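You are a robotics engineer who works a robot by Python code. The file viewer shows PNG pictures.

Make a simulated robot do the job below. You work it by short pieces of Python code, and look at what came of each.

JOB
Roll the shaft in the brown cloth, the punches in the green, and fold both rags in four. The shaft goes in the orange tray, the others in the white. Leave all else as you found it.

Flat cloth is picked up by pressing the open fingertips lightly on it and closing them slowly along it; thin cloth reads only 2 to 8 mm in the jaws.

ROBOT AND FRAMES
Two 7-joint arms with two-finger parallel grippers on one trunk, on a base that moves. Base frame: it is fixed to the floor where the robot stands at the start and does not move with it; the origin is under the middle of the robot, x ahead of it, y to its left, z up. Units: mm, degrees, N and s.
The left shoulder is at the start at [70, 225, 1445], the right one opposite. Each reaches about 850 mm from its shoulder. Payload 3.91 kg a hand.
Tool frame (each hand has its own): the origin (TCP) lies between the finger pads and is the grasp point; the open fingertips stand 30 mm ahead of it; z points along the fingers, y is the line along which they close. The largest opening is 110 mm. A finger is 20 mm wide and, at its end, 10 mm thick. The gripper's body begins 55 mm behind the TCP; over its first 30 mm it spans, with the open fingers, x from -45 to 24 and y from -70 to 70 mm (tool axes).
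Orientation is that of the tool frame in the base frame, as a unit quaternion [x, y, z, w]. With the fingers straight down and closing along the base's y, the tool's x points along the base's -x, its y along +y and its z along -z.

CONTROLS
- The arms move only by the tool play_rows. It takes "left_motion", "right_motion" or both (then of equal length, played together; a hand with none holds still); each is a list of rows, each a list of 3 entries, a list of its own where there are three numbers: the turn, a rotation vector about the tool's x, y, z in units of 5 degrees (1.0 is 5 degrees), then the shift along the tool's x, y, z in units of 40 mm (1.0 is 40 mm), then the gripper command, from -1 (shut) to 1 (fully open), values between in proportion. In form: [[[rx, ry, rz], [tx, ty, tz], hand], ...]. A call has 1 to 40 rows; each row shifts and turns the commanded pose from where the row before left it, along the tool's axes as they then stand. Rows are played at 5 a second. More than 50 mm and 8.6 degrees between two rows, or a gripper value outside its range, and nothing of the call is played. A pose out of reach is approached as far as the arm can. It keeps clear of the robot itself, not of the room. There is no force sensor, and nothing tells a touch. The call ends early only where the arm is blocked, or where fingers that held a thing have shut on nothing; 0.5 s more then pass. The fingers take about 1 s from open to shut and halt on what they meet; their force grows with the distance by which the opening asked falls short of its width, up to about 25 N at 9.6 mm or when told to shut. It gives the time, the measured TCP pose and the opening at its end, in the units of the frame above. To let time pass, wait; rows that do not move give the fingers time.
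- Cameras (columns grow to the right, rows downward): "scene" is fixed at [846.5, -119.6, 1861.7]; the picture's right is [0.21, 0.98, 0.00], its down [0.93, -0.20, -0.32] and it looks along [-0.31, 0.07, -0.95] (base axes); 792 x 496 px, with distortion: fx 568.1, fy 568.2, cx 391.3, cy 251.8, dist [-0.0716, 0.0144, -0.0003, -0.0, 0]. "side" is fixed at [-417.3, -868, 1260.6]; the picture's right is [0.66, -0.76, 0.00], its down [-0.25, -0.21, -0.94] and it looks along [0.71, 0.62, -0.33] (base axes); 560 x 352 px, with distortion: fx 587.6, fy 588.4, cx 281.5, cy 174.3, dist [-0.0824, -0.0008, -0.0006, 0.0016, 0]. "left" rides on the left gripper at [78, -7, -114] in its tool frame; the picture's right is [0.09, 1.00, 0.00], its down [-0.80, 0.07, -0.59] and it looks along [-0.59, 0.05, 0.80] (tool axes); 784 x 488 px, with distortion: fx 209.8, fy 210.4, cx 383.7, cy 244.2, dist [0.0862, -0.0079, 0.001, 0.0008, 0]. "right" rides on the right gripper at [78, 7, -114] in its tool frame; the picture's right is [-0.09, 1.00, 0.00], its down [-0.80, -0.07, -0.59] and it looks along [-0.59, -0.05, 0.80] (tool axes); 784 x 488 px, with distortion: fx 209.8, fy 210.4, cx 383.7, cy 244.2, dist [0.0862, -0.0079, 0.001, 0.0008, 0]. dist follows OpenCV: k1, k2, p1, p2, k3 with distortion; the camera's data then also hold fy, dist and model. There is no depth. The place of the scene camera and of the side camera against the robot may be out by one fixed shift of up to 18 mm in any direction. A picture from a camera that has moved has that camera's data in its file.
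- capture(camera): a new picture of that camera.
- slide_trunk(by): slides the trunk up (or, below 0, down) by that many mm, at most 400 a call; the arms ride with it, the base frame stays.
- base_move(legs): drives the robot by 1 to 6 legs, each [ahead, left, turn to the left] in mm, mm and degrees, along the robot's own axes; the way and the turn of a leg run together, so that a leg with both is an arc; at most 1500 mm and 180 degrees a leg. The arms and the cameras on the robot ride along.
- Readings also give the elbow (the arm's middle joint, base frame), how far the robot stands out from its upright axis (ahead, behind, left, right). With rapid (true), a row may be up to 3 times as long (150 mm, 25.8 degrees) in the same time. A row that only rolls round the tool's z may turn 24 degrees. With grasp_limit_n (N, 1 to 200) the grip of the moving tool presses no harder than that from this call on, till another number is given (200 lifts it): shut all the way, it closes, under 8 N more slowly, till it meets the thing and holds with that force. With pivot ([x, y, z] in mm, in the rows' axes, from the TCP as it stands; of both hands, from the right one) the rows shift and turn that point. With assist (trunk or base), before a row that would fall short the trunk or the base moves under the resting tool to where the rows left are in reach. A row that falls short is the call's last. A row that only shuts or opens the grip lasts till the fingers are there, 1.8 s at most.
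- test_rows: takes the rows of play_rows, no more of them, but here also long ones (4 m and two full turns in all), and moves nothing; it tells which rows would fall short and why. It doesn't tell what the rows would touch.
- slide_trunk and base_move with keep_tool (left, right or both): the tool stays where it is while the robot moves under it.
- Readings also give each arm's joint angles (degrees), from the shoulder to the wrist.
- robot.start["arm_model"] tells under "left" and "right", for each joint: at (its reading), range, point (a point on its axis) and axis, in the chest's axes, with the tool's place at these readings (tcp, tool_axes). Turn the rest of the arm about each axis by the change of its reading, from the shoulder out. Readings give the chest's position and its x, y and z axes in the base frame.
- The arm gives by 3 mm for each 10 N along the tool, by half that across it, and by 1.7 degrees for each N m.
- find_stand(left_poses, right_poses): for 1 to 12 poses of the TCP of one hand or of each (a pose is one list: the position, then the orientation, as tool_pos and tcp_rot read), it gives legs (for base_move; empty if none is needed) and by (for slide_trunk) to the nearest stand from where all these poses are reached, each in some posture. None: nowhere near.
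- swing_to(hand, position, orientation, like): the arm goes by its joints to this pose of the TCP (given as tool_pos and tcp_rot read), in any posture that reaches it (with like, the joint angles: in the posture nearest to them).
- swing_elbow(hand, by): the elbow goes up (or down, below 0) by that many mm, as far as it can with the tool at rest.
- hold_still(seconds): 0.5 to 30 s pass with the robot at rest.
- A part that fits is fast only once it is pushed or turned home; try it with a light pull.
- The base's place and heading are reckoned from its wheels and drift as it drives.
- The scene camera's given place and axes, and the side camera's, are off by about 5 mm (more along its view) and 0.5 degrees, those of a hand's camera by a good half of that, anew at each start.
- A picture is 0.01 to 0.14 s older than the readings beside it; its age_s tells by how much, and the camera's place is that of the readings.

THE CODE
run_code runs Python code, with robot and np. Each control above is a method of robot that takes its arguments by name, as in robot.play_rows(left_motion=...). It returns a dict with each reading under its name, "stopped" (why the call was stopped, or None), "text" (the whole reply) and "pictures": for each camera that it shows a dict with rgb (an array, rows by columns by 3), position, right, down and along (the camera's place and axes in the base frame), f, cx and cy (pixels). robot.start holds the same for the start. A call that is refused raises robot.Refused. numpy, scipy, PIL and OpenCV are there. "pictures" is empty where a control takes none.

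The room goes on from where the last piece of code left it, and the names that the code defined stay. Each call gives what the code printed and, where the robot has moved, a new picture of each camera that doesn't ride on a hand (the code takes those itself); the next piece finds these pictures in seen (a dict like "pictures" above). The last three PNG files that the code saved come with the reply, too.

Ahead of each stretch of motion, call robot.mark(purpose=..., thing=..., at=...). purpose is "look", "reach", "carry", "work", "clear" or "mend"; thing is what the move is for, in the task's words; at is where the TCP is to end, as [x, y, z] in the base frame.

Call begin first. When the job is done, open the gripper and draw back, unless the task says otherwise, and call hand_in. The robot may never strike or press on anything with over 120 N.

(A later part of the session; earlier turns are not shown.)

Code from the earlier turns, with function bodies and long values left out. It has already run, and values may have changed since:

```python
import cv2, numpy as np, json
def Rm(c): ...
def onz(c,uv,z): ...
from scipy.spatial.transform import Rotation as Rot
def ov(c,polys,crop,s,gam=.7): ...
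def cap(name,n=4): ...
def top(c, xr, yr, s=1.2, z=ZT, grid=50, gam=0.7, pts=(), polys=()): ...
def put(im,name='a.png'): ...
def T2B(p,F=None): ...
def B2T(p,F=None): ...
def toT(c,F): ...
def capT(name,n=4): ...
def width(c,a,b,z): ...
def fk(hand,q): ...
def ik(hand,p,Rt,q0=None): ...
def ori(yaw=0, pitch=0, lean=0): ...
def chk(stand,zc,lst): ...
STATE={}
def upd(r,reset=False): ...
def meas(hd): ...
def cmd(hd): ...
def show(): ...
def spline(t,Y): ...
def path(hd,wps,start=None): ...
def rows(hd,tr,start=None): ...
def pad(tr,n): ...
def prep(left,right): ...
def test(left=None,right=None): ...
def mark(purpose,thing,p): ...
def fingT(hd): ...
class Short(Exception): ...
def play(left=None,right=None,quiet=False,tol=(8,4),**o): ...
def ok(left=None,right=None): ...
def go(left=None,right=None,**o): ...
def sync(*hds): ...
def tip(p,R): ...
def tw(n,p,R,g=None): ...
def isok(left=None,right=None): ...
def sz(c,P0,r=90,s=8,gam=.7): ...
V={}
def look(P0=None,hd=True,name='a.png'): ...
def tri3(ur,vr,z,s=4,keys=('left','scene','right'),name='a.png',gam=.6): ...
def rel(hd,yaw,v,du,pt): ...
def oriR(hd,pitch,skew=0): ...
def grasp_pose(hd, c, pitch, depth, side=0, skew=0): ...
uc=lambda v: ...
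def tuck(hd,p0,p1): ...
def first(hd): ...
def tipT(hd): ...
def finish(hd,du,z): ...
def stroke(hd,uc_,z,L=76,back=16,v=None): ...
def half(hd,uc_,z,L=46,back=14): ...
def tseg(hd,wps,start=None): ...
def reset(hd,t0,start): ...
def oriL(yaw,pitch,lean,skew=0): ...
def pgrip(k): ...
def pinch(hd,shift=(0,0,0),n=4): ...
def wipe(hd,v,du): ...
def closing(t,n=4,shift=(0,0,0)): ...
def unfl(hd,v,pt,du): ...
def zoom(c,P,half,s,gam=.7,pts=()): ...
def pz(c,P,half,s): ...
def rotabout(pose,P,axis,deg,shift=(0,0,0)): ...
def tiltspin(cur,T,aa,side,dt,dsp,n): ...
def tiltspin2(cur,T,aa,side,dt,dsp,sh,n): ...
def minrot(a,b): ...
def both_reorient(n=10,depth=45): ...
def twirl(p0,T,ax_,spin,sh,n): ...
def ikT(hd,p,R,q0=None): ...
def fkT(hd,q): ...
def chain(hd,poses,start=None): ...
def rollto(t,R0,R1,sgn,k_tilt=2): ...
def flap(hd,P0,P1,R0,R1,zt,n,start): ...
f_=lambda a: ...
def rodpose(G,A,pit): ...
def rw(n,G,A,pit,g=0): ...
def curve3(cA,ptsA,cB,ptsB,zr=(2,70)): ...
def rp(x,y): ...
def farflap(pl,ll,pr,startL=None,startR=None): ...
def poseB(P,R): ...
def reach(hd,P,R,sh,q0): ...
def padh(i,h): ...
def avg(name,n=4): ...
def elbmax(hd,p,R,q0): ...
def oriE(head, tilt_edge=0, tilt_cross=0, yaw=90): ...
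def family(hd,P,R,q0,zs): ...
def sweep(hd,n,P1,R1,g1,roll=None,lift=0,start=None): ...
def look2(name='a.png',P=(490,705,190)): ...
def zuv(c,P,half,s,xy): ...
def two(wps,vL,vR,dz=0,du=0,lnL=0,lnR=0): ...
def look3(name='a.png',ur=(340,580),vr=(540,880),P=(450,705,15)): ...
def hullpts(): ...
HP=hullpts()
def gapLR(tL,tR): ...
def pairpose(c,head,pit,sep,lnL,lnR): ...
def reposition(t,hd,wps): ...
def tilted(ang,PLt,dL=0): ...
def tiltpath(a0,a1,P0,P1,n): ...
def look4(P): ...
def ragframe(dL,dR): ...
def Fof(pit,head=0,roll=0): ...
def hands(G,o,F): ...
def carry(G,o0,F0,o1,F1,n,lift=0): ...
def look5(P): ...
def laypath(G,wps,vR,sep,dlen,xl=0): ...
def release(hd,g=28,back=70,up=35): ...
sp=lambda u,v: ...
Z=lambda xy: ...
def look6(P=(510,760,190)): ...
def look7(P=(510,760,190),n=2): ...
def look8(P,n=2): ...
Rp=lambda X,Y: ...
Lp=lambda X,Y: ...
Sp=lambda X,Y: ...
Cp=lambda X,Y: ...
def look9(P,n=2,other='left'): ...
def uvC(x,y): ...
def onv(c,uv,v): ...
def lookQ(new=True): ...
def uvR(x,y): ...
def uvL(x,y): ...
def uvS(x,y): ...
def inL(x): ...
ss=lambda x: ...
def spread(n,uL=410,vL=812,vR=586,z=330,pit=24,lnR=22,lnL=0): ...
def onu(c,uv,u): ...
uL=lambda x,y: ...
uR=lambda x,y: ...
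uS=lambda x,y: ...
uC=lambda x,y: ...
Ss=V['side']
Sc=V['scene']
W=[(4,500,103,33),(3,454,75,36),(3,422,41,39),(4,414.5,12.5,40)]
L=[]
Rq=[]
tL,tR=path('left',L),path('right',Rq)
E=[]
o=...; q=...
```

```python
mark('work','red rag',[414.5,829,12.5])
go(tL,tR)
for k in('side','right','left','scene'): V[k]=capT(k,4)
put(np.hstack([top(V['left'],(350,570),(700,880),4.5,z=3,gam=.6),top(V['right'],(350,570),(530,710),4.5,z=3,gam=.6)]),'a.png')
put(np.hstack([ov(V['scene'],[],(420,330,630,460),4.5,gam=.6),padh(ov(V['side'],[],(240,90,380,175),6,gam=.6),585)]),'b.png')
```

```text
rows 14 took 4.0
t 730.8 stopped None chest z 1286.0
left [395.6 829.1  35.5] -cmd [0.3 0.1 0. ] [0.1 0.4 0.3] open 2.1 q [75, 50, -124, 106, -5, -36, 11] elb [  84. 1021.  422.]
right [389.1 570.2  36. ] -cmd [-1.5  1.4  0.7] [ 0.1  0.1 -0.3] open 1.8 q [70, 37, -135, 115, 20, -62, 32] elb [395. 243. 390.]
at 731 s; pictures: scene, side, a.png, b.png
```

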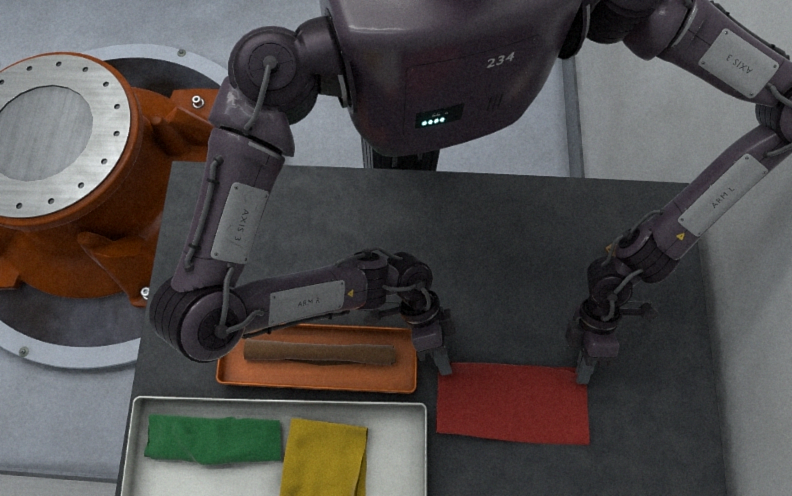

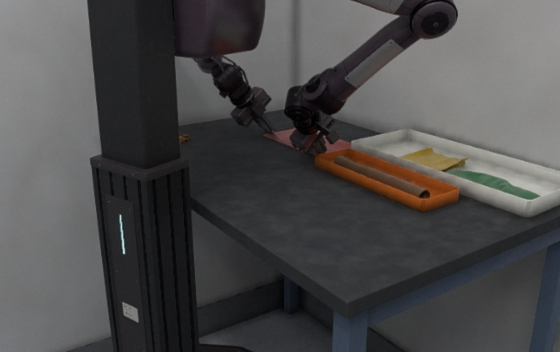

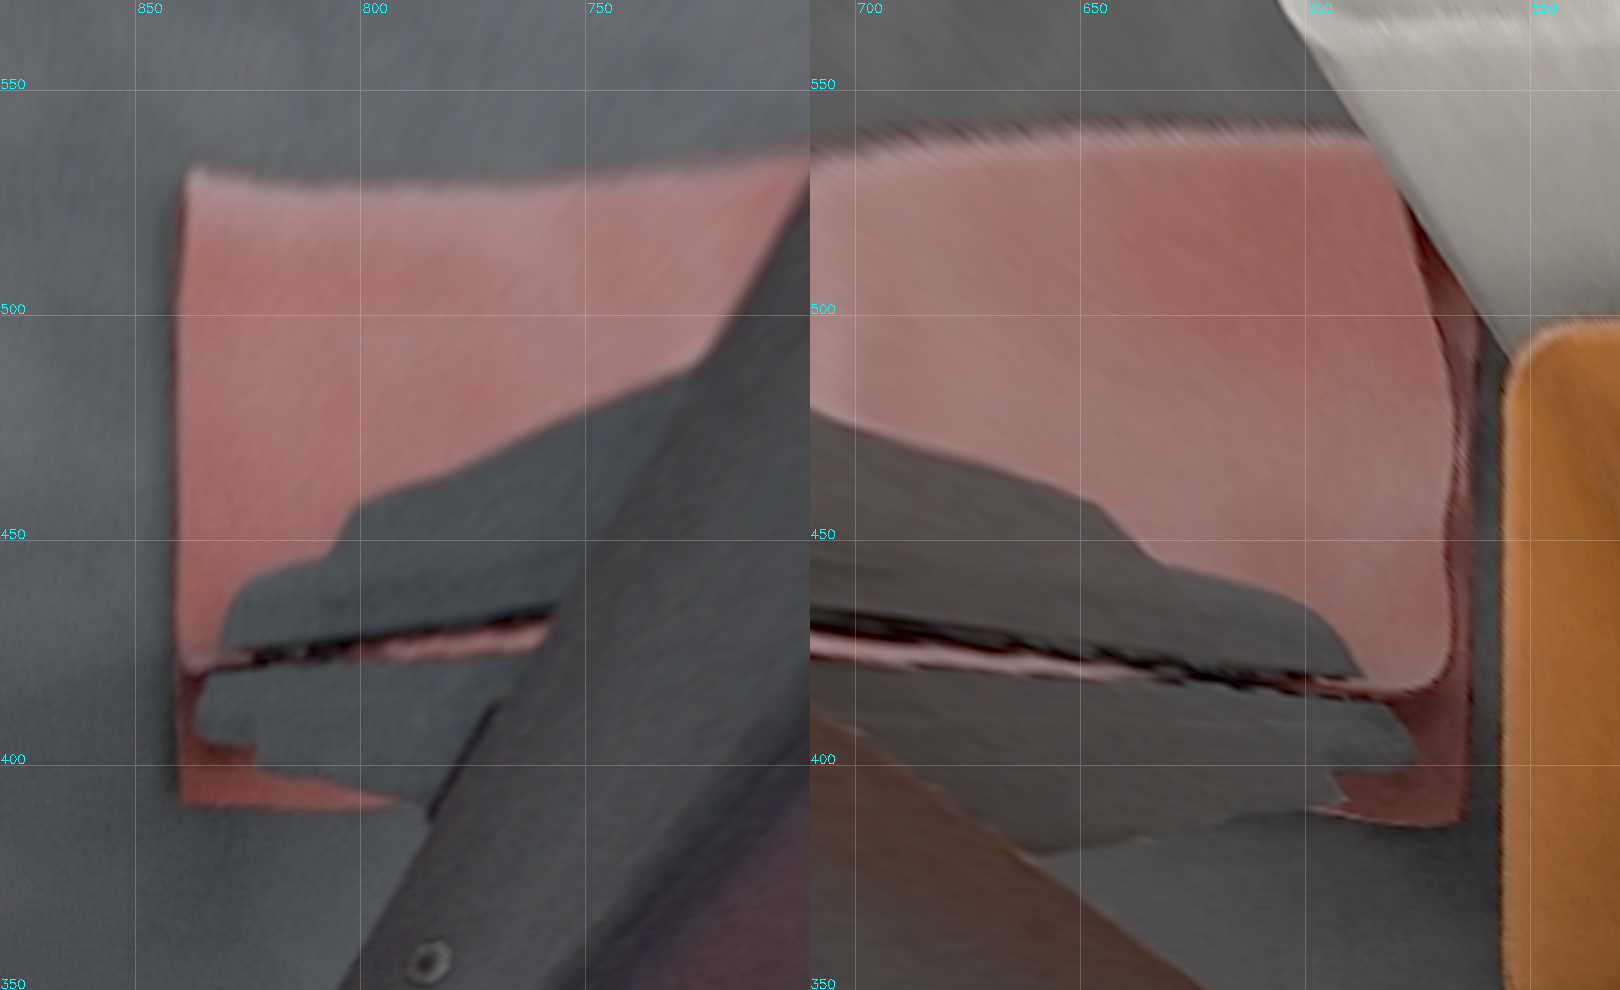

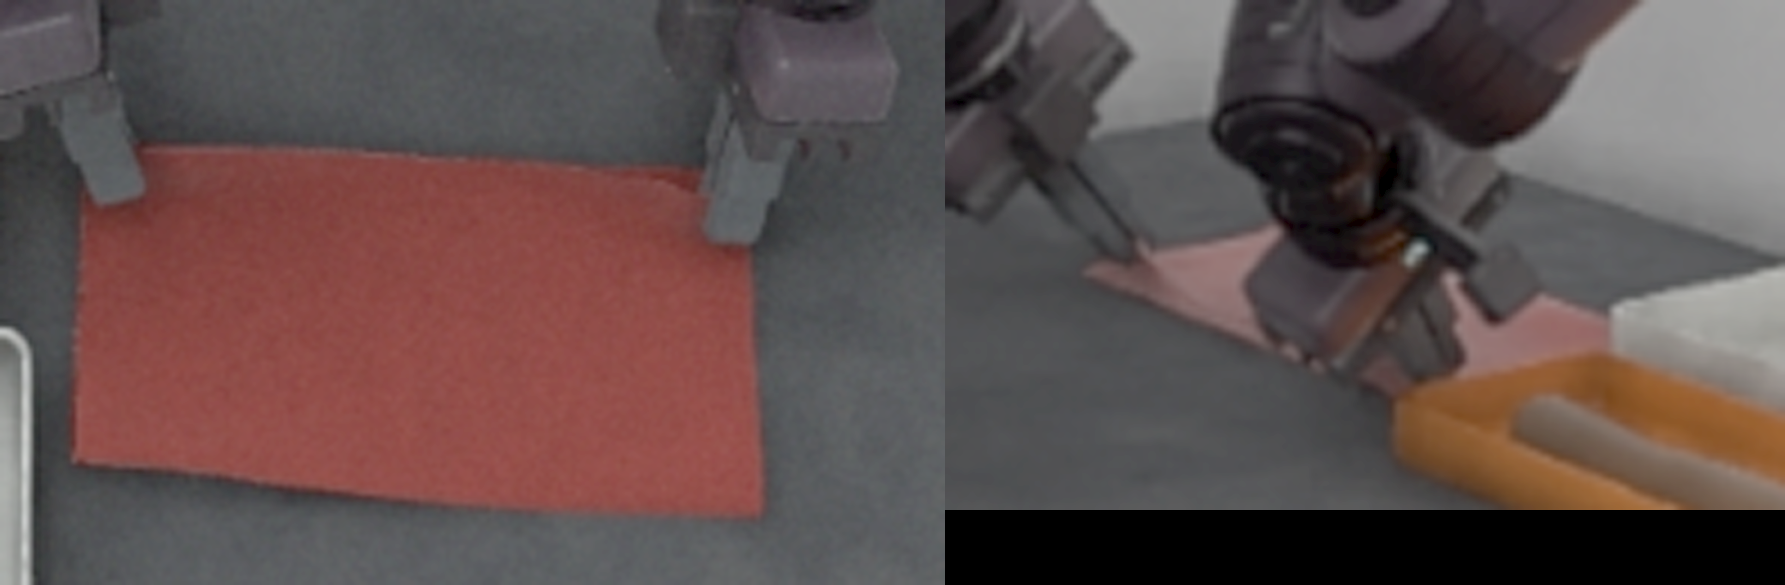

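```python
(PL,RL_),(PR,RR_)=pairpose([459,703,15],90.5,0,116,5,2)
print(PL,PR)
def rel2(hd,g=22,back=38):
    p,R=cmd(hd);y=R[:,1]*np.sign(R[2,1]);z=R[:,2]
    p1=p+y*(g/2-1)+np.array([0,0,.5])
    return path(hd,[(3,p1,R,g),(1,p1,R,g)]),p1,R
def flow(hd,P1,R1,g1,n=15,back=42,via=None):
    a,p1,R=rel2(hd);z=R[:,2];T0=p1+30*z
    b=sweep(hd,n-3,P1,R1,g1,start=(p1,R,22))
    b=[(None,R,22)]*3+b
    wps=[(4,T0-z*back),(n-9,via),(5,P1)]
    pp=path(hd,[(m,np.array(P,float)-30*z,None,None) for m,P in wps],start=(p1,R,22))
    return a+[(x[0]+30*z-30*y[1][:,2],y[1],y[2]) for x,y in zip(pp,b)]
tL=flow('left',PL,RL_,60,n=19,via=[392,735,42]);tR=flow('right',PR,RR_,60,n=19,via=[508,672,42])
print(gapLR(tL,tR));test(tL,tR)
for t in(tL,tR):
    print([tuple(int(v) for v in x[0]+30*x[1][:,2]) for x in t])
    print([int(min((x[0]+x[1]@np.array([a,b*(x[2]/2+10),30]))[2] for a in(-10,10) for b in(-1,1))) for x in t])
    print([int((HP@x[1].T+x[0])[:,2].min()) for x in t])
q=np.array(STATE['left_joint angles'],float);E=[]
for i in range(1,len(tL),2):
    o=elbmax('left',tL[i][0],tL[i][1],q);q=o[0];E.append(o[3])
print(E)
```

```text
[401.00220846 702.49386094  15.        ] [516.99779154 703.50613906  15.        ]
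[194, 194, 194, 194, 198, 203, 208, 209, 203, 189, 167, 142, 116, 93, 76, 64, 57, 51, 45, 40, 34, 32, 31]
left_motion 23 max step 14.0 mm 9.0 deg
right_motion 23 max step 24.1 mm 8.8 deg
every row is in reach
[(417, 828, 14), (420, 828, 17), (422, 828, 19), (422, 828, 19), (416, 828, 26), (407, 828, 37), (399, 828, 47), (395, 828, 51), (394, 827, 51), (393, 821, 51), (393, 813, 50), (393, 803, 49), (392, 791, 49), (392, 778, 47), (392, 766, 46), (392, 754, 45), (392, 743, 43), (392, 735, 42), (392, 726, 38), (395, 718, 31), (397, 710, 23), (400, 704, 17), (401, 702, 14)]
[6, 6, 5, 5, 12, 23, 33, 37, 37, 36, 36, 35, 35, 35, 35, 36, 36, 37, 34, 29, 22, 16, 14]
[34, 38, 39, 39, 46, 57, 67, 72, 73, 75, 78, 83, 88, 93, 99, 105, 110, 114, 114, 110, 104, 99, 97]
[(411, 579, 16), (414, 579, 19), (416, 579, 20), (416, 579, 20), (410, 576, 27), (401, 570, 37), (394, 566, 46), (391, 564, 50), (394, 566, 50), (402, 572, 50), (414, 582, 49), (429, 594, 49), (445, 608, 48), (462, 622, 47), (478, 637, 46), (492, 650, 45), (502, 662, 43), (508, 672, 42), (510, 680, 38), (513, 688, 31), (515, 696, 23), (516, 701, 17), (516, 703, 14)]
[4, 5, 4, 4, 10, 20, 30, 34, 34, 34, 34, 34, 34, 34, 34, 35, 35, 36, 34, 29, 22, 17, 14]
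[24, 27, 29, 29, 35, 45, 55, 60, 62, 67, 72, 79, 86, 90, 96, 101, 107, 112, 114, 112, 107, 101, 99]
[1024, 1024, 1031, 1037, 1034, 1027, 1011, 989, 966, 941, 920]
at 731 s; pictures: scene, side
```

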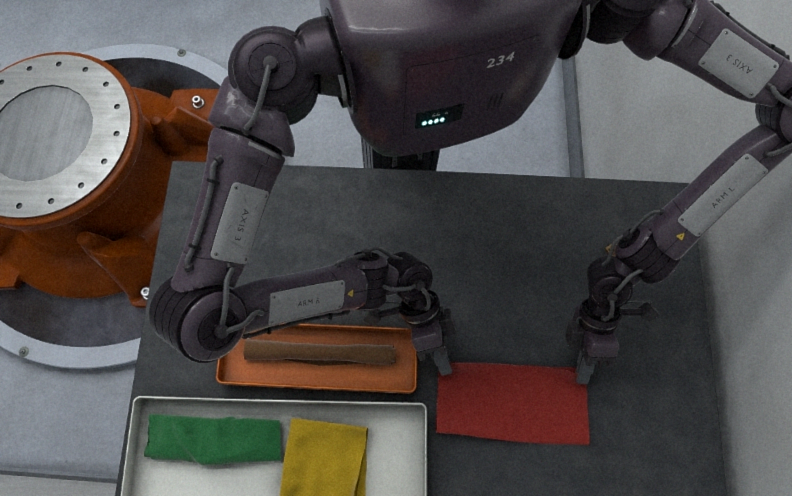

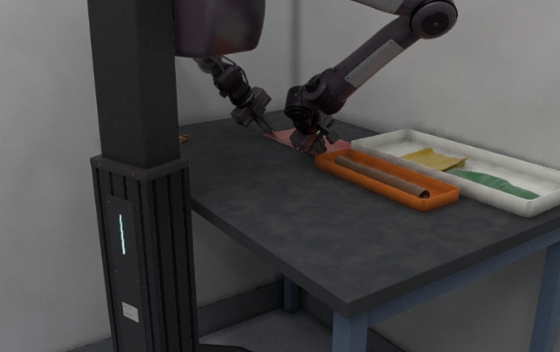

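```python
tL=flow('left',PL,RL_,60,n=21,via=[392,735,42]);tR=flow('right',PR,RR_,60,n=21,via=[508,672,42])
mark('clear','red rag',[376,828,74])
go(tL[:8],tR[:8])
for k in('side','right','left','scene'): V[k]=capT(k,4)
put(np.hstack([top(V['left'],(350,570),(700,880),4.5,z=3,gam=.6),top(V['right'],(350,570),(530,710),4.5,z=3,gam=.6)]),'a.png')
put(np.hstack([ov(V['scene'],[],(420,330,630,460),4.5,gam=.6),padh(ov(V['side'],[],(240,90,380,175),6,gam=.6),585)]),'b.png')
```

```text
rows 8 took 2.2
t 733.0 stopped None chest z 1285.9
left [376.9 829.6  74.5] -cmd [ 0.9  0.6 -0.2] [0.  0.1 0.1] open 22.1 q [79, 56, -123, 114, -10, -38, 12] elb [  56. 1035.  441.]
right [372.8 554.   72.6] -cmd [-0.5  0.9  0.4] [ 0.4  0.2 -0.3] open 21.9 q [64, 47, -128, 124, 30, -64, 12] elb [372. 195. 379.]
at 733 s; pictures: scene, side, a.png, b.png
```

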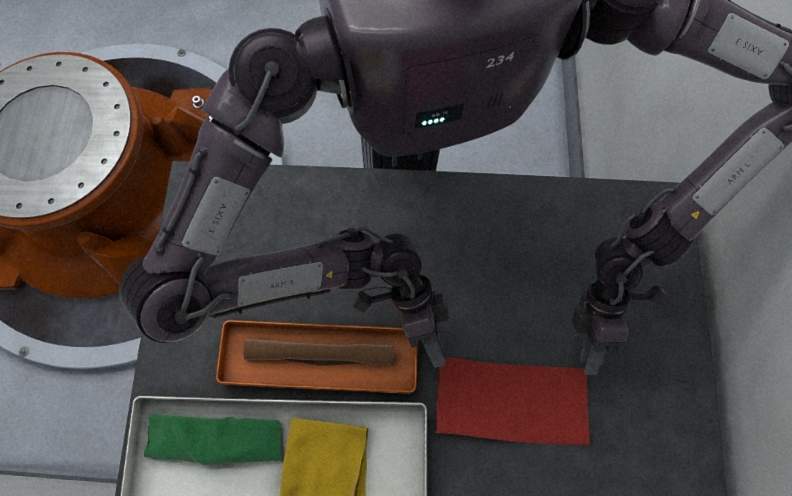

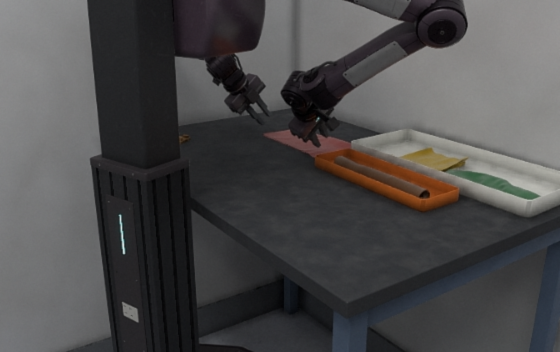

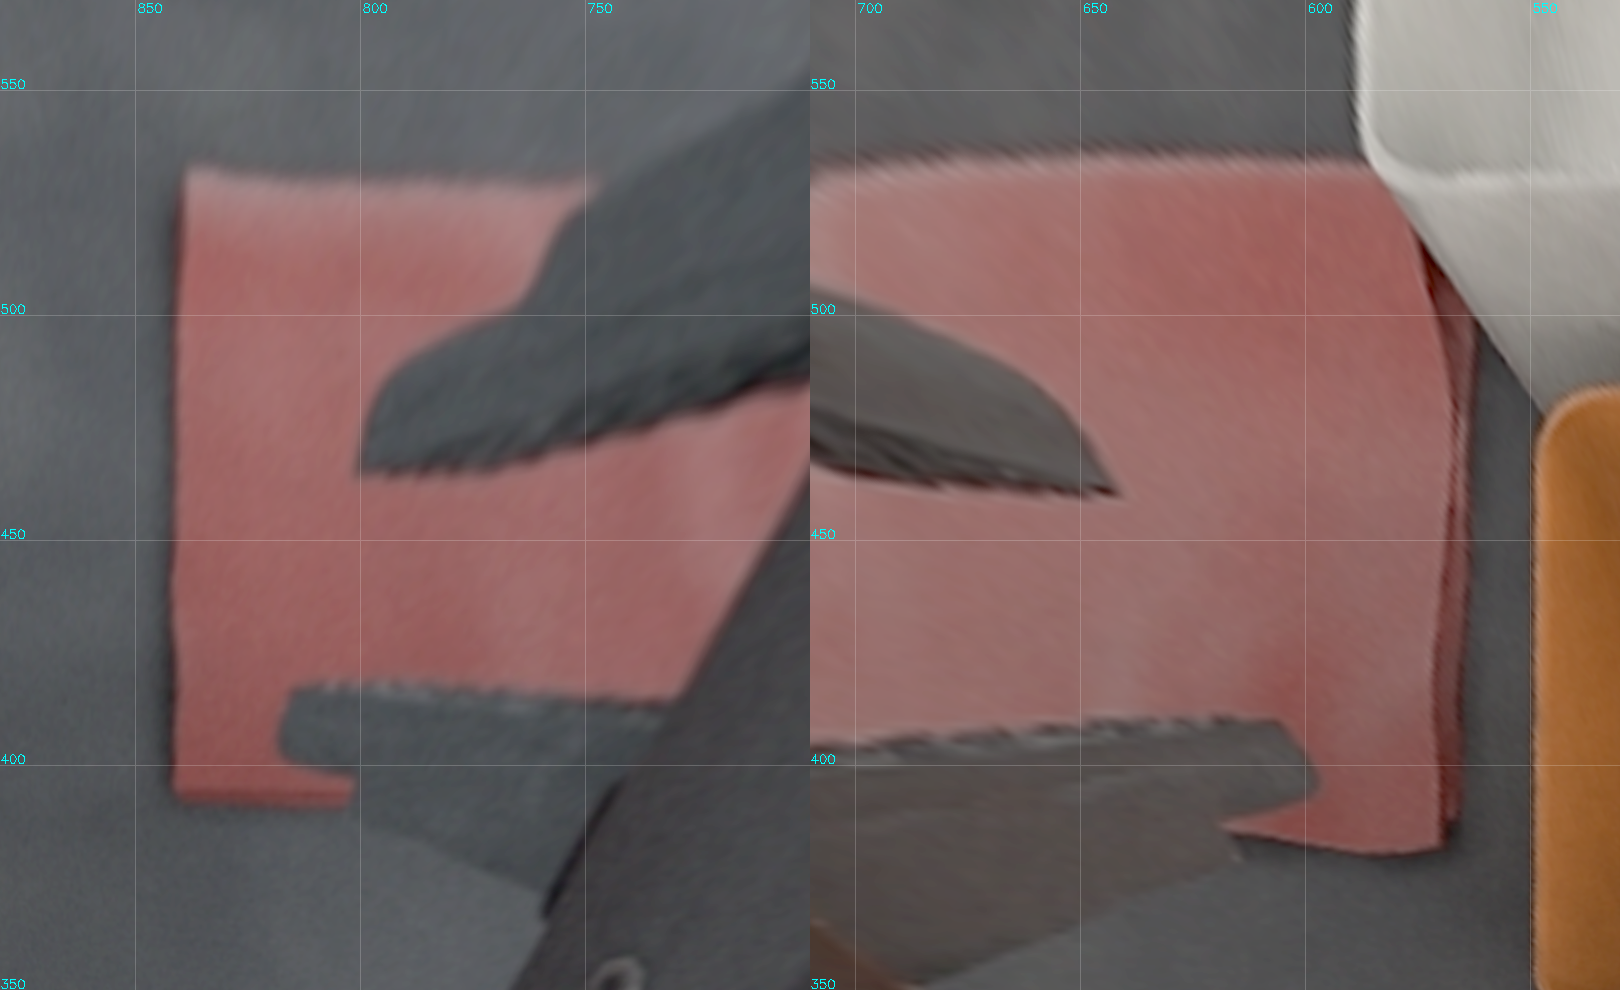

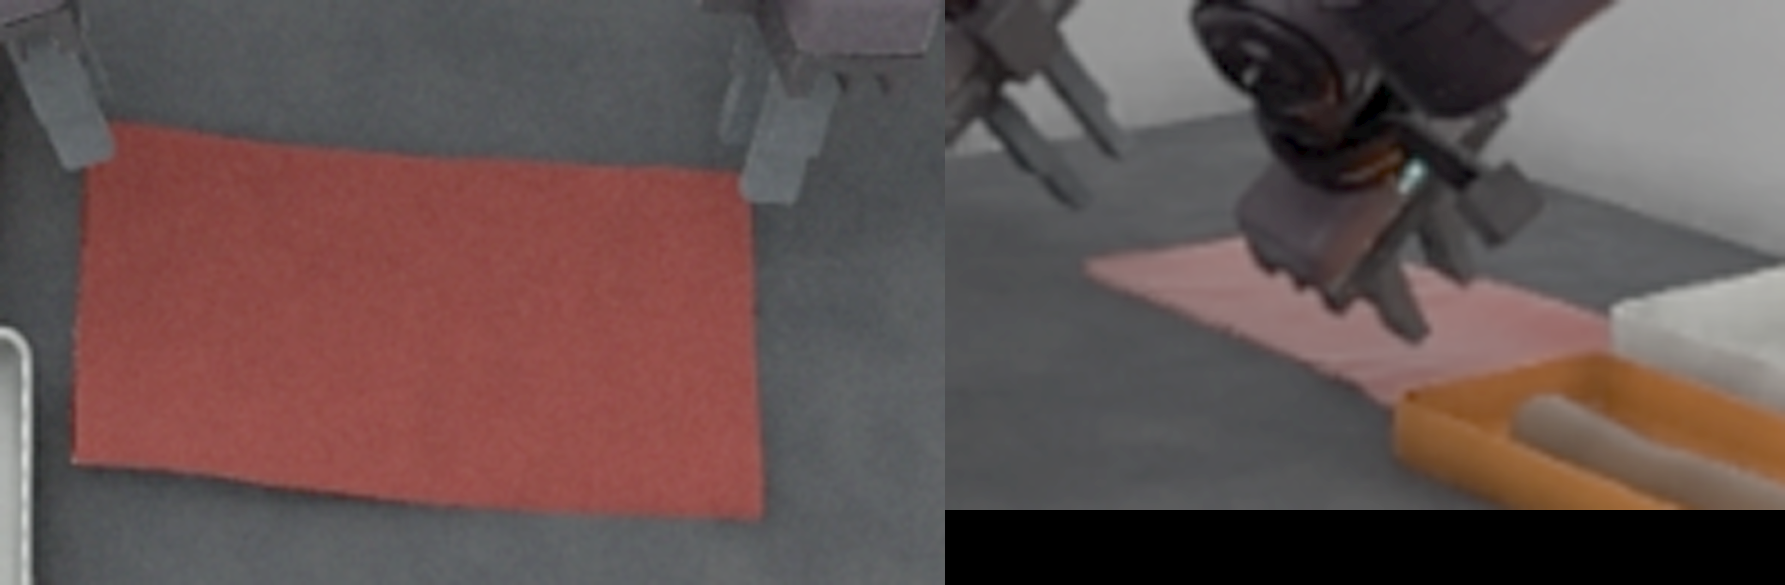

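```python
mark('reach','red rag',[459,703,45])
go(tL[8:],tR[8:])
for k in('side','right','left','scene'): V[k]=capT(k,4)
put(np.vstack([top(V[k],(365,550),(545,865),s=2.7,z=3.5,grid=20,gam=.6) for k in('left','right')]),'a.png')
put(np.vstack([ov(V[k],[],(226,110,542,250),3.4,gam=.6) for k in('left','right')]),'b.png')
```

```text
rows 17 took 4.6
t 737.6 stopped None chest z 1287.2
left [400.2 702.6  44.1] -cmd [ 1.8  0.1 -0.8] [ 0.3 -0.   0.3] open 59.8 q [66, 20, -92, 84, -74, -25, 132] elb [192. 916. 369.]
right [517.8 703.4  46.1] -cmd [-0.3 -0.1  1.1] [ 0.4  0.  -0.2] open 59.8 q [72, -7, -92, 30, -74, -7, -35] elb [368. 473. 393.]
at 738 s; pictures: scene, side, a.png, b.png
```

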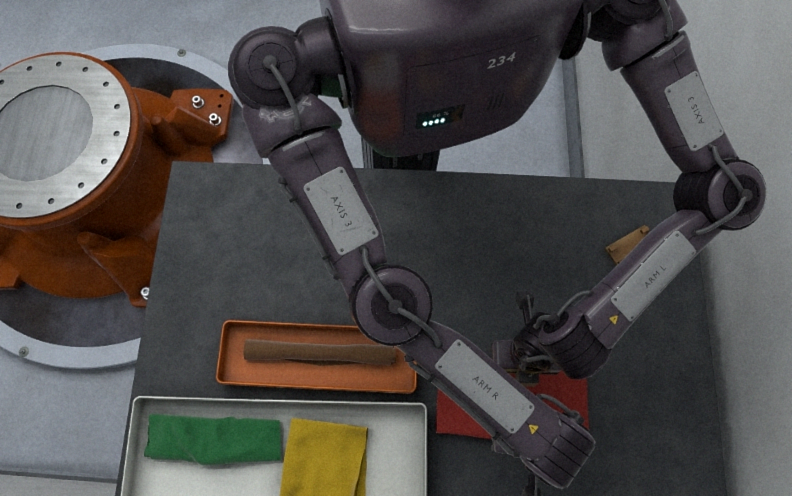

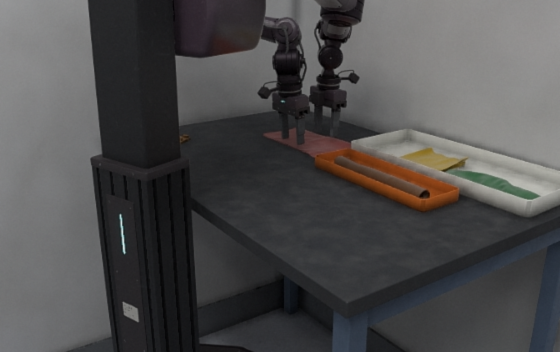

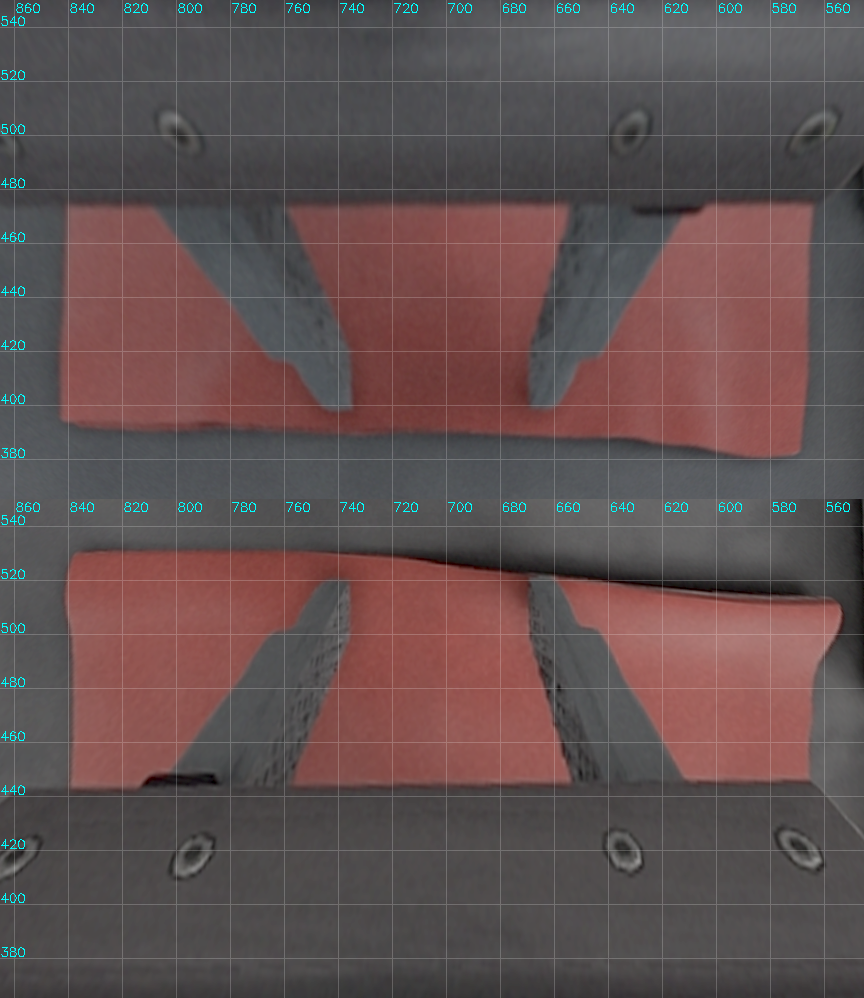

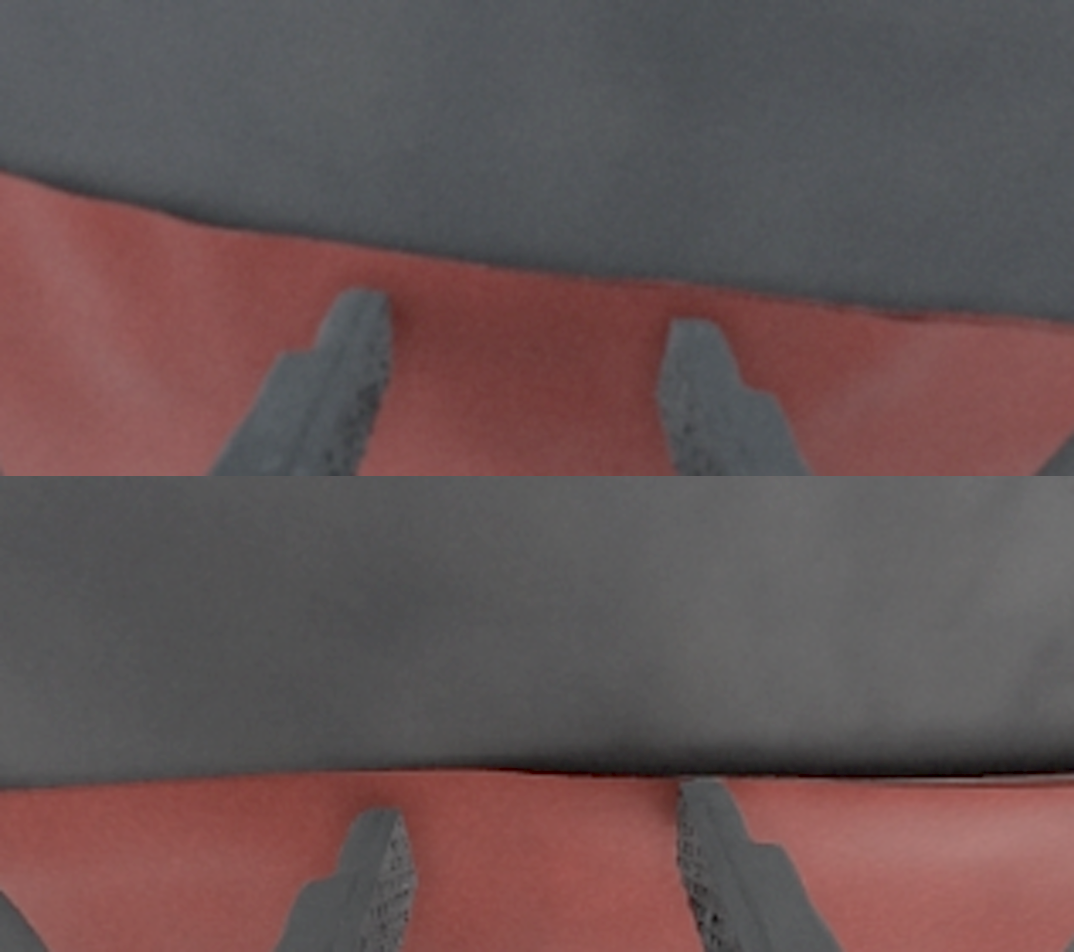

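```python
(_,RL_),(_,RR_)=pairpose([459,703,15],89.5,0,116,4,2)
tL=path('left',[tw(3,[403.5,704,2.3],RL_,60)]);tR=path('right',[tw(3,[516.5,702.7,.8],RR_,60)])
tL=tL+closing(tL,10);tR=tR+closing(tR,10)
print(gapLR(tL,tR)[-1])
mark('work','red rag',[460,703,32])
go(tL,tR)
for k in('scene','side','left','right'): V[k]=capT(k)
put(np.vstack([np.hstack([top(V[k],(360,550),(550,870),s=2.4,z=3.5,grid=20,gam=.6) for k in('left','right')]),np.hstack([ov(V[k],[],(320,150,448,250),6,gam=.55) for k in('left','right')])]),'a.png')
```

```text
26
rows 14 took 30.1
t 767.7 stopped None chest z 1286.2
left [403.  704.   33.8] -cmd [ 1.6 -0.1  1.6] [ 0.1 -0.   0.2] open 7.8 q [66, 19, -93, 82, -72, -23, 130] elb [196. 912. 369.]
right [517.4 702.7  32.6] -cmd [-0.1  0.   1.8] [ 0.4  0.2 -0.1] open 3.9 q [70, -9, -93, 25, -73, -6, -36] elb [360. 481. 387.]
at 768 s; pictures: scene, side, a.png
```

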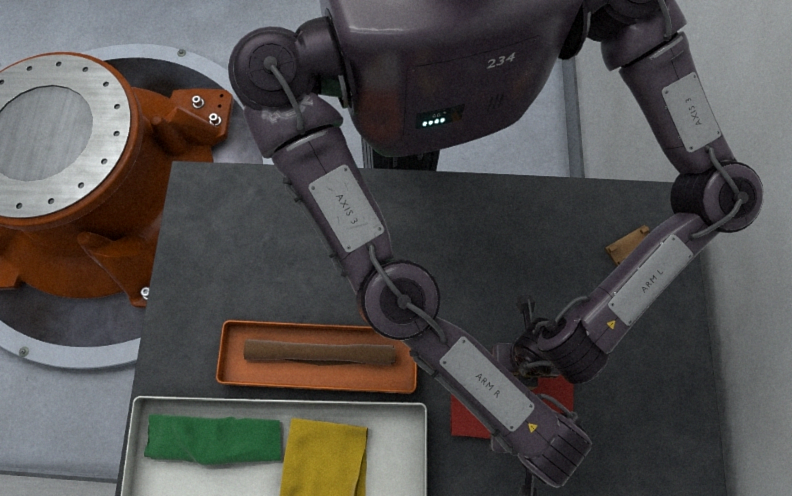

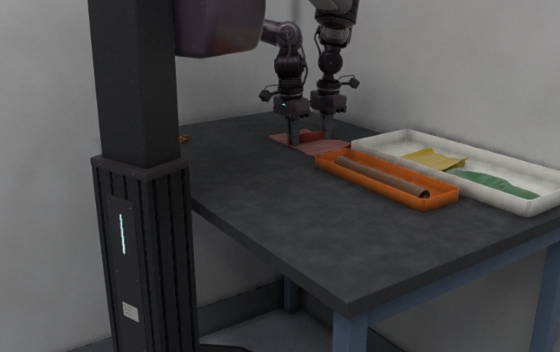

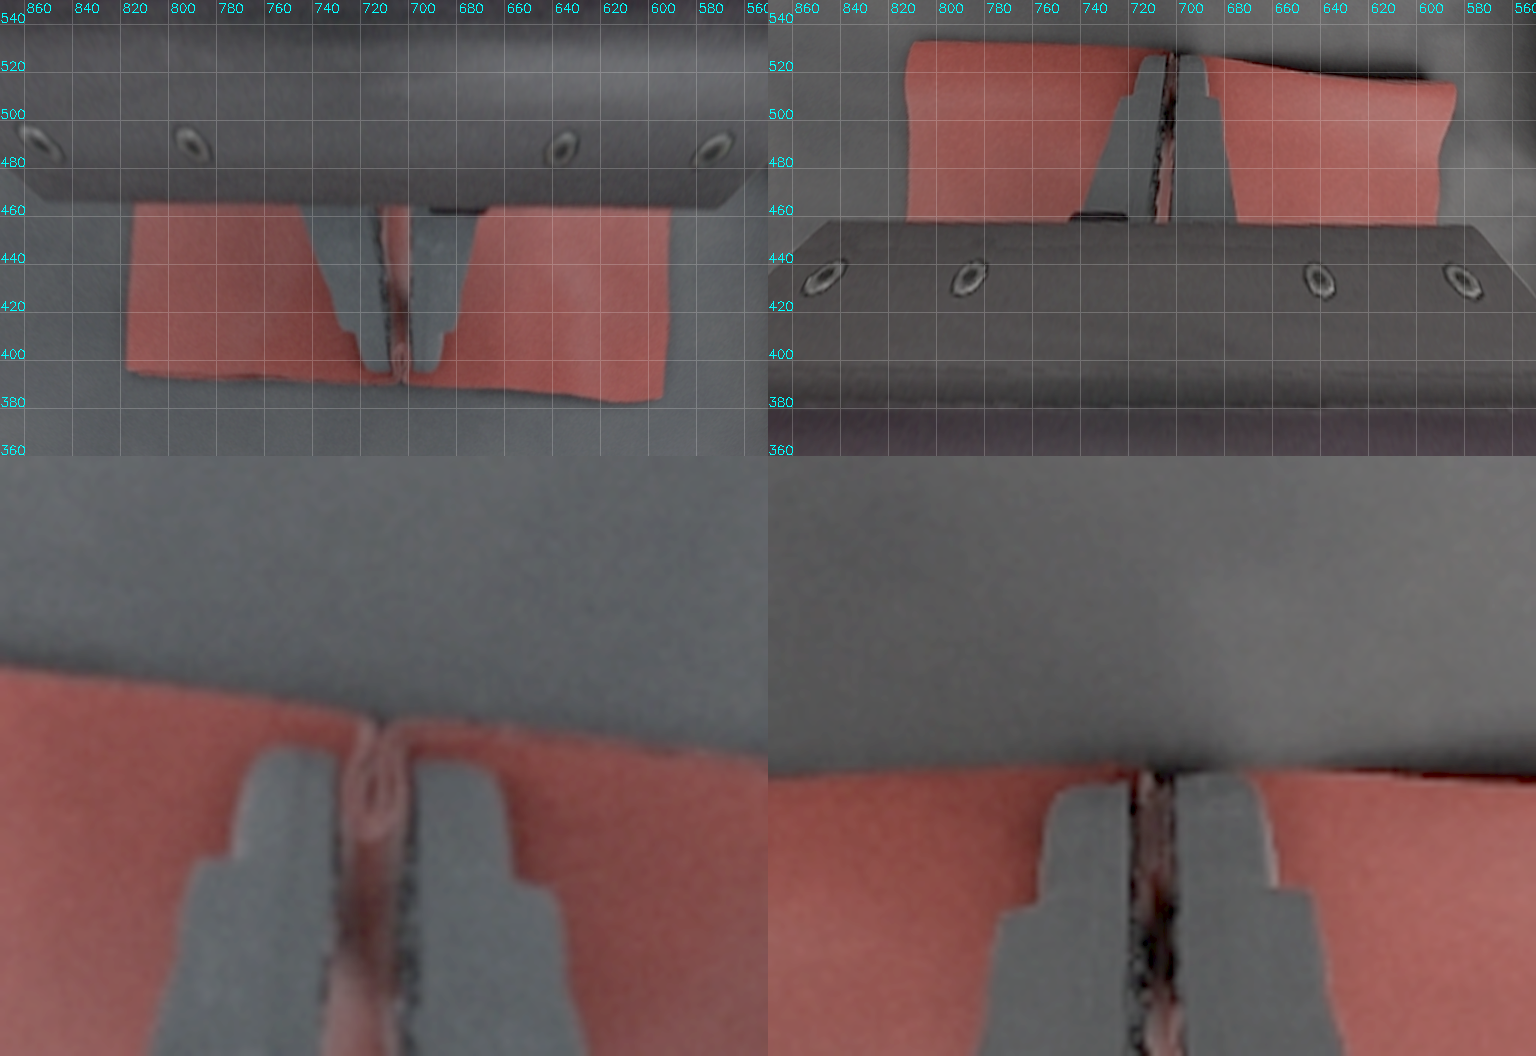

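```python
tL=path('left',[tw(2,[403.5,704,6],RL_,0),tw(2,[403.5,704,14],RL_,0),tw(9,[403,700,135],RL_,0)]);tR=path('right',[tw(2,[516.5,702.7,4.5],RR_,0),tw(2,[516.5,702.7,12.5],RR_,0),tw(9,[517,698.7,133.5],RR_,0)])
mark('work','red rag',[460,700,165])
go(tL,tR)
for k in('scene','side','left','right'): V[k]=capT(k)
put(np.vstack([np.hstack([zoom(V['side'],[457,700,80],(64,42),6),ov(V['left'],[],(340,150,436,213),8,gam=.55)]),np.hstack([ov(V[k],[],(256,100,512,270),3) for k in('left','right')])]),'a.png')
```

```text
rows 13 took 3.6
t 771.3 stopped None chest z 1286.7
left [402.2 699.8 164.3] -cmd [ 1.3 -0.2 -0.6] [ 0.1 -0.   0.2] open 7.8 q [94, 19, -105, 98, -74, -2, 148] elb [217. 923. 500.]
right [516.8 698.8 164.9] -cmd [-1.3  0.1  1.4] [ 0.5  0.3 -0.1] open 3.9 q [88, 2, -98, 53, -82, 5, -18] elb [402. 437. 472.]
at 771 s; pictures: scene, side, a.png
```

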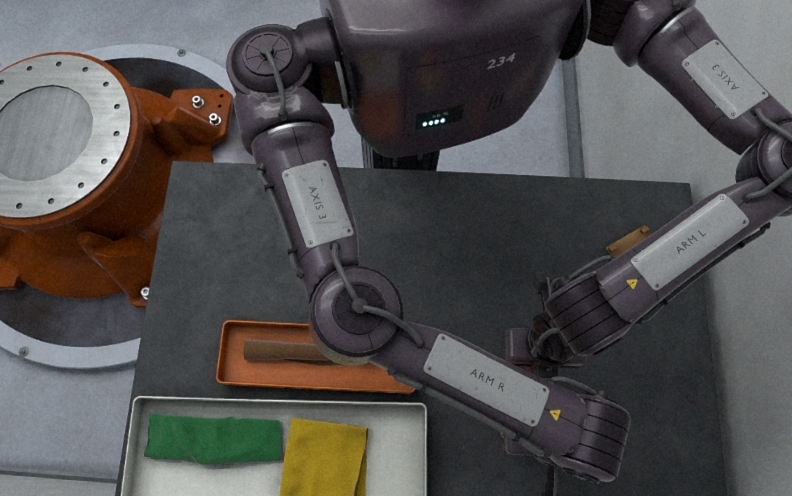

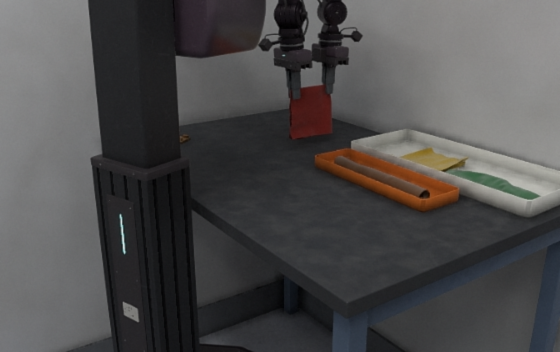

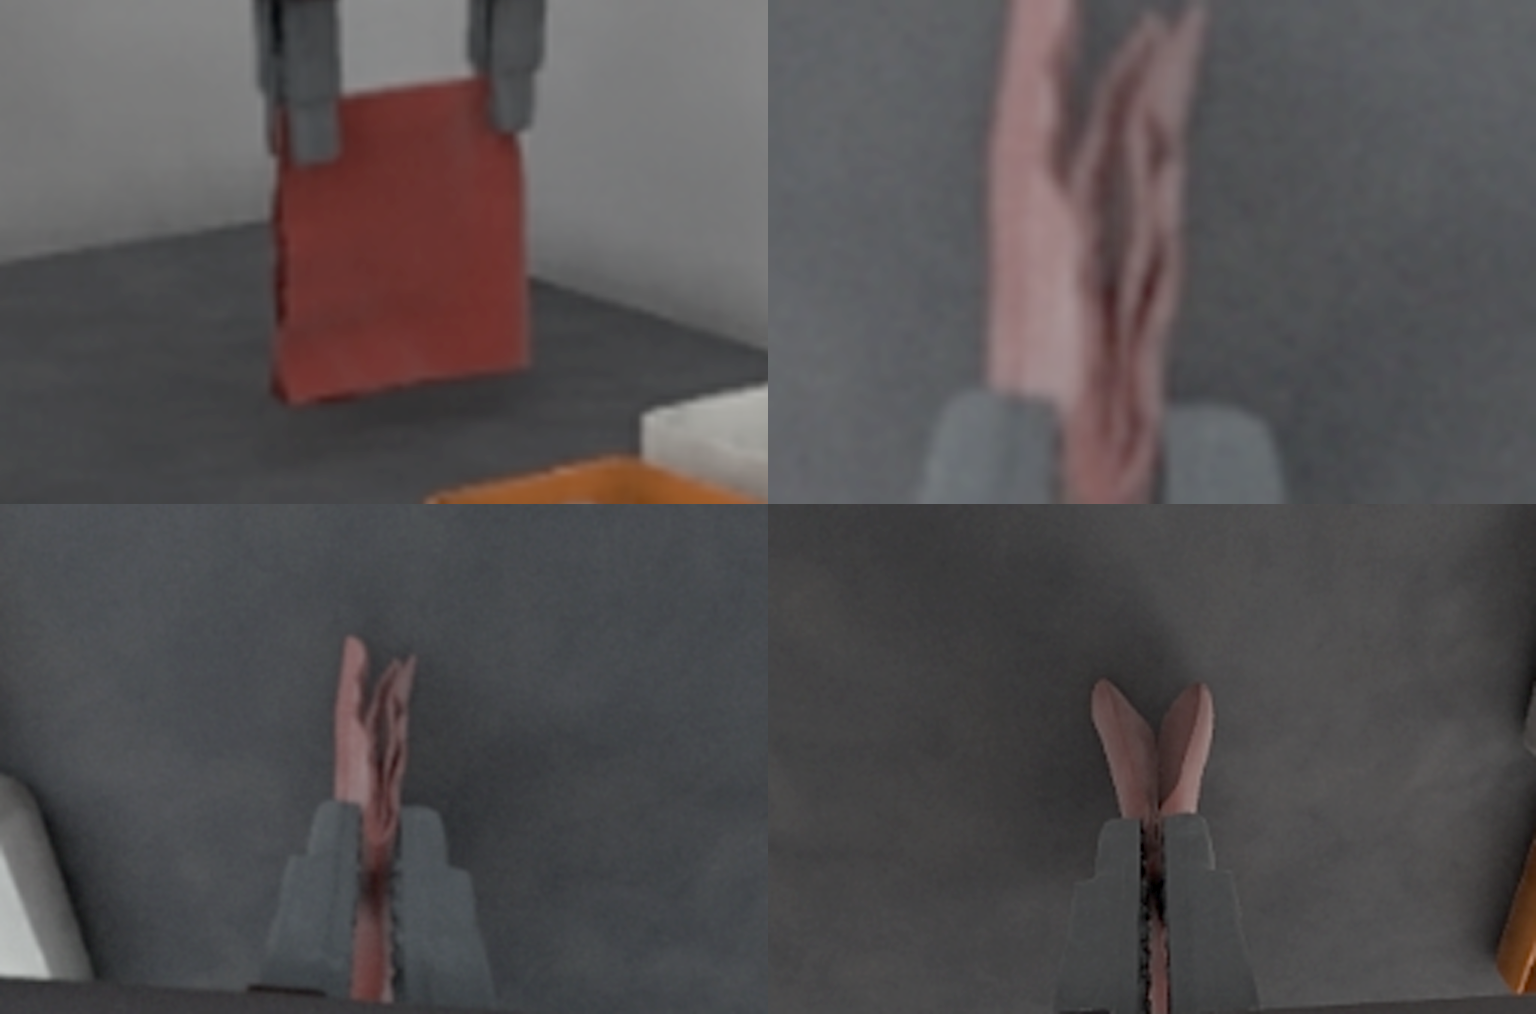

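```python
G=ragframe(26,26);print(np.round(G['F'],2),G['o'].round(1),np.round(G['L'][0],1),np.round(G['L'][1][:,2],2),np.round(G['R'][1][:,2],2))
sep=G['L'][0][0]
def lay2(wps,vR,start=None,xl=0):
    L=[];Rq=[]
    for n,u,z,pit in wps:
        F=Fof(pit);o=np.array([u,vR,z],float)
        Rq.append(tw(n,o,F@G['R'][1],0));L.append(tw(n,o+F@G['L'][0],F@Rot.from_euler('z',xl,degrees=True).as_matrix()@G['L'][1],0))
    return path('left',L,start=start and start[0]),path('right',Rq,start=start and start[1])
for pit in(30,36,42,48):
    F1=Fof(pit)
    a,b=carry(G,G['o'],G['F'],[620,403,162],F1,18,lift=14)
    c,d=lay2([(3,648,135,pit),(2,644,118,pit),(3,606,106,pit-3),(3,572,78,pit-6),(3,546,42,32),(3,533,20,31)],403,start=(a[-1],b[-1]))
    print(pit,isok(a+c,b+d),min(gapLR(a+c,b+d)))
print([tuple(int(v) for v in x[0]+30*x[1][:,2]) for x in a]);print([tuple(int(v) for v in x[0]+30*x[1][:,2]) for x in b])
put(top(V['scene'],(440,700),(260,580),s=3.5,z=8,grid=20,gam=.6),'a.png')
```

```text
[[-1.   -0.01 -0.01]
 [ 0.01  0.   -1.  ]
 [ 0.01 -1.   -0.  ]] [517.  698.7 133.5] [ 1.14e+02 -1.00e-01 -0.00e+00] [-0.08  1.   -0.  ] [0.02 1.   0.  ]
30 False 27
36 True 27
42 True 27
48 True 27
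[(404, 698, 137), (408, 694, 139), (415, 688, 141), (424, 680, 143), (435, 670, 144), (449, 659, 146), (464, 647, 148), (482, 633, 150), (500, 619, 152), (519, 604, 154), (538, 589, 157), (556, 574, 159), (573, 559, 161), (589, 546, 163), (601, 534, 164), (611, 525, 164), (617, 519, 163), (619, 517, 162)]
[(518, 695, 136), (522, 687, 140), (528, 674, 145), (535, 657, 150), (544, 637, 155), (553, 615, 160), (562, 590, 164), (571, 565, 168), (579, 539, 171), (587, 514, 173), (594, 491, 174), (600, 469, 174), (605, 450, 173), (610, 434, 171), (614, 421, 169), (617, 411, 167), (619, 405, 164), (620, 403, 162)]
at 771 s; pictures: scene, side, a.png
```

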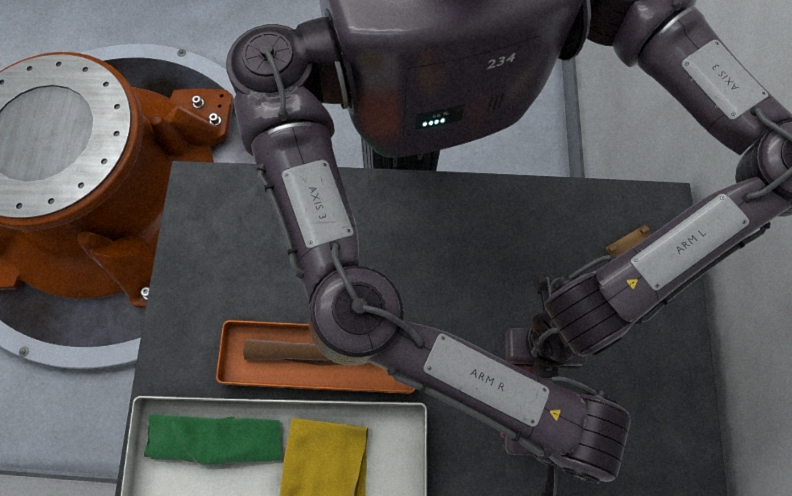

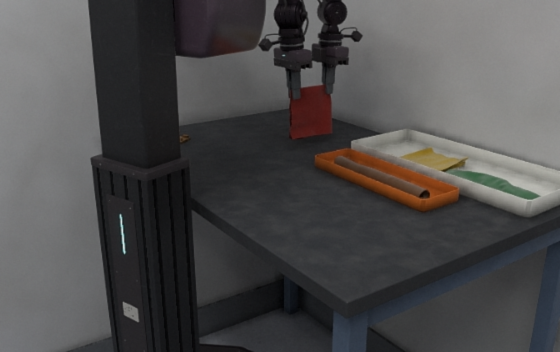

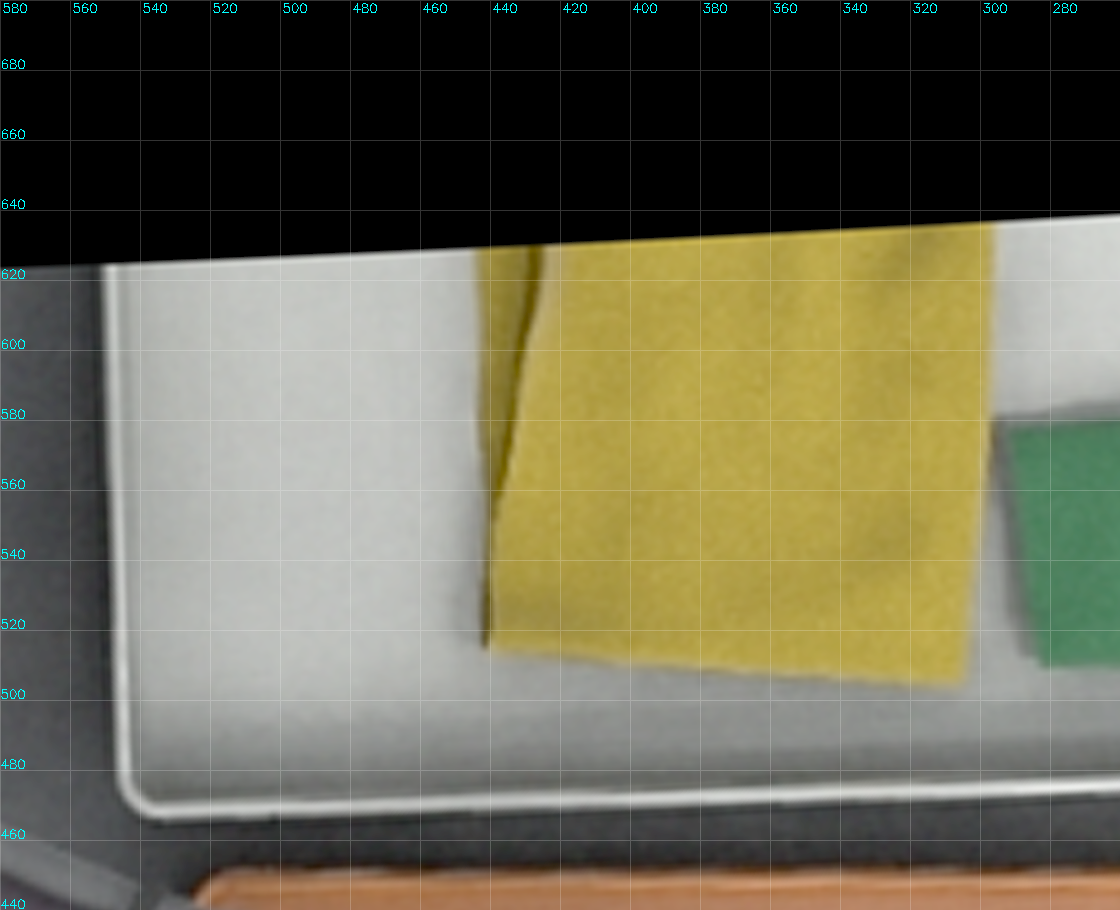

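```python
tL,tR=carry(G,G['o'],G['F'],[622,404,165],Fof(38),17,lift=18)
print(isok(tL,tR))
mark('carry','red rag',[604,461,189])
go(tL,tR)
def lookT(P):
    for k in('scene','side','left','right'): V[k]=capT(k)
    put(np.hstack([zoom(V['side'],P,(60,60),7,gam=.6),np.vstack([ov(V[k],[],(200,60,570,228),2.5,gam=.6) for k in('left','right')])]),'a.png')
lookT([600,460,70])
put(np.hstack([top(V[k],(460,700),(280,580),s=3,z=8,grid=20,gam=.6) for k in('left','right')]),'b.png')
```

```text
True
rows 17 took 4.6
t 775.9 stopped None chest z 1287.5
left [604.4 520.5 188. ] -cmd [ 0.9 -0.  -0.6] [0.2 0.2 0.2] open 7.1 q [95, -16, -116, 61, -45, -14, 59] elb [272. 753. 503.]
right [602.  402.9 187.8] -cmd [-1.5 -0.5 -0.8] [ 0.4  0.3 -0.3] open 3.9 q [89, 65, -104, 111, -55, -39, 56] elb [347. 126. 480.]
at 776 s; pictures: scene, side, a.png, b.png
```

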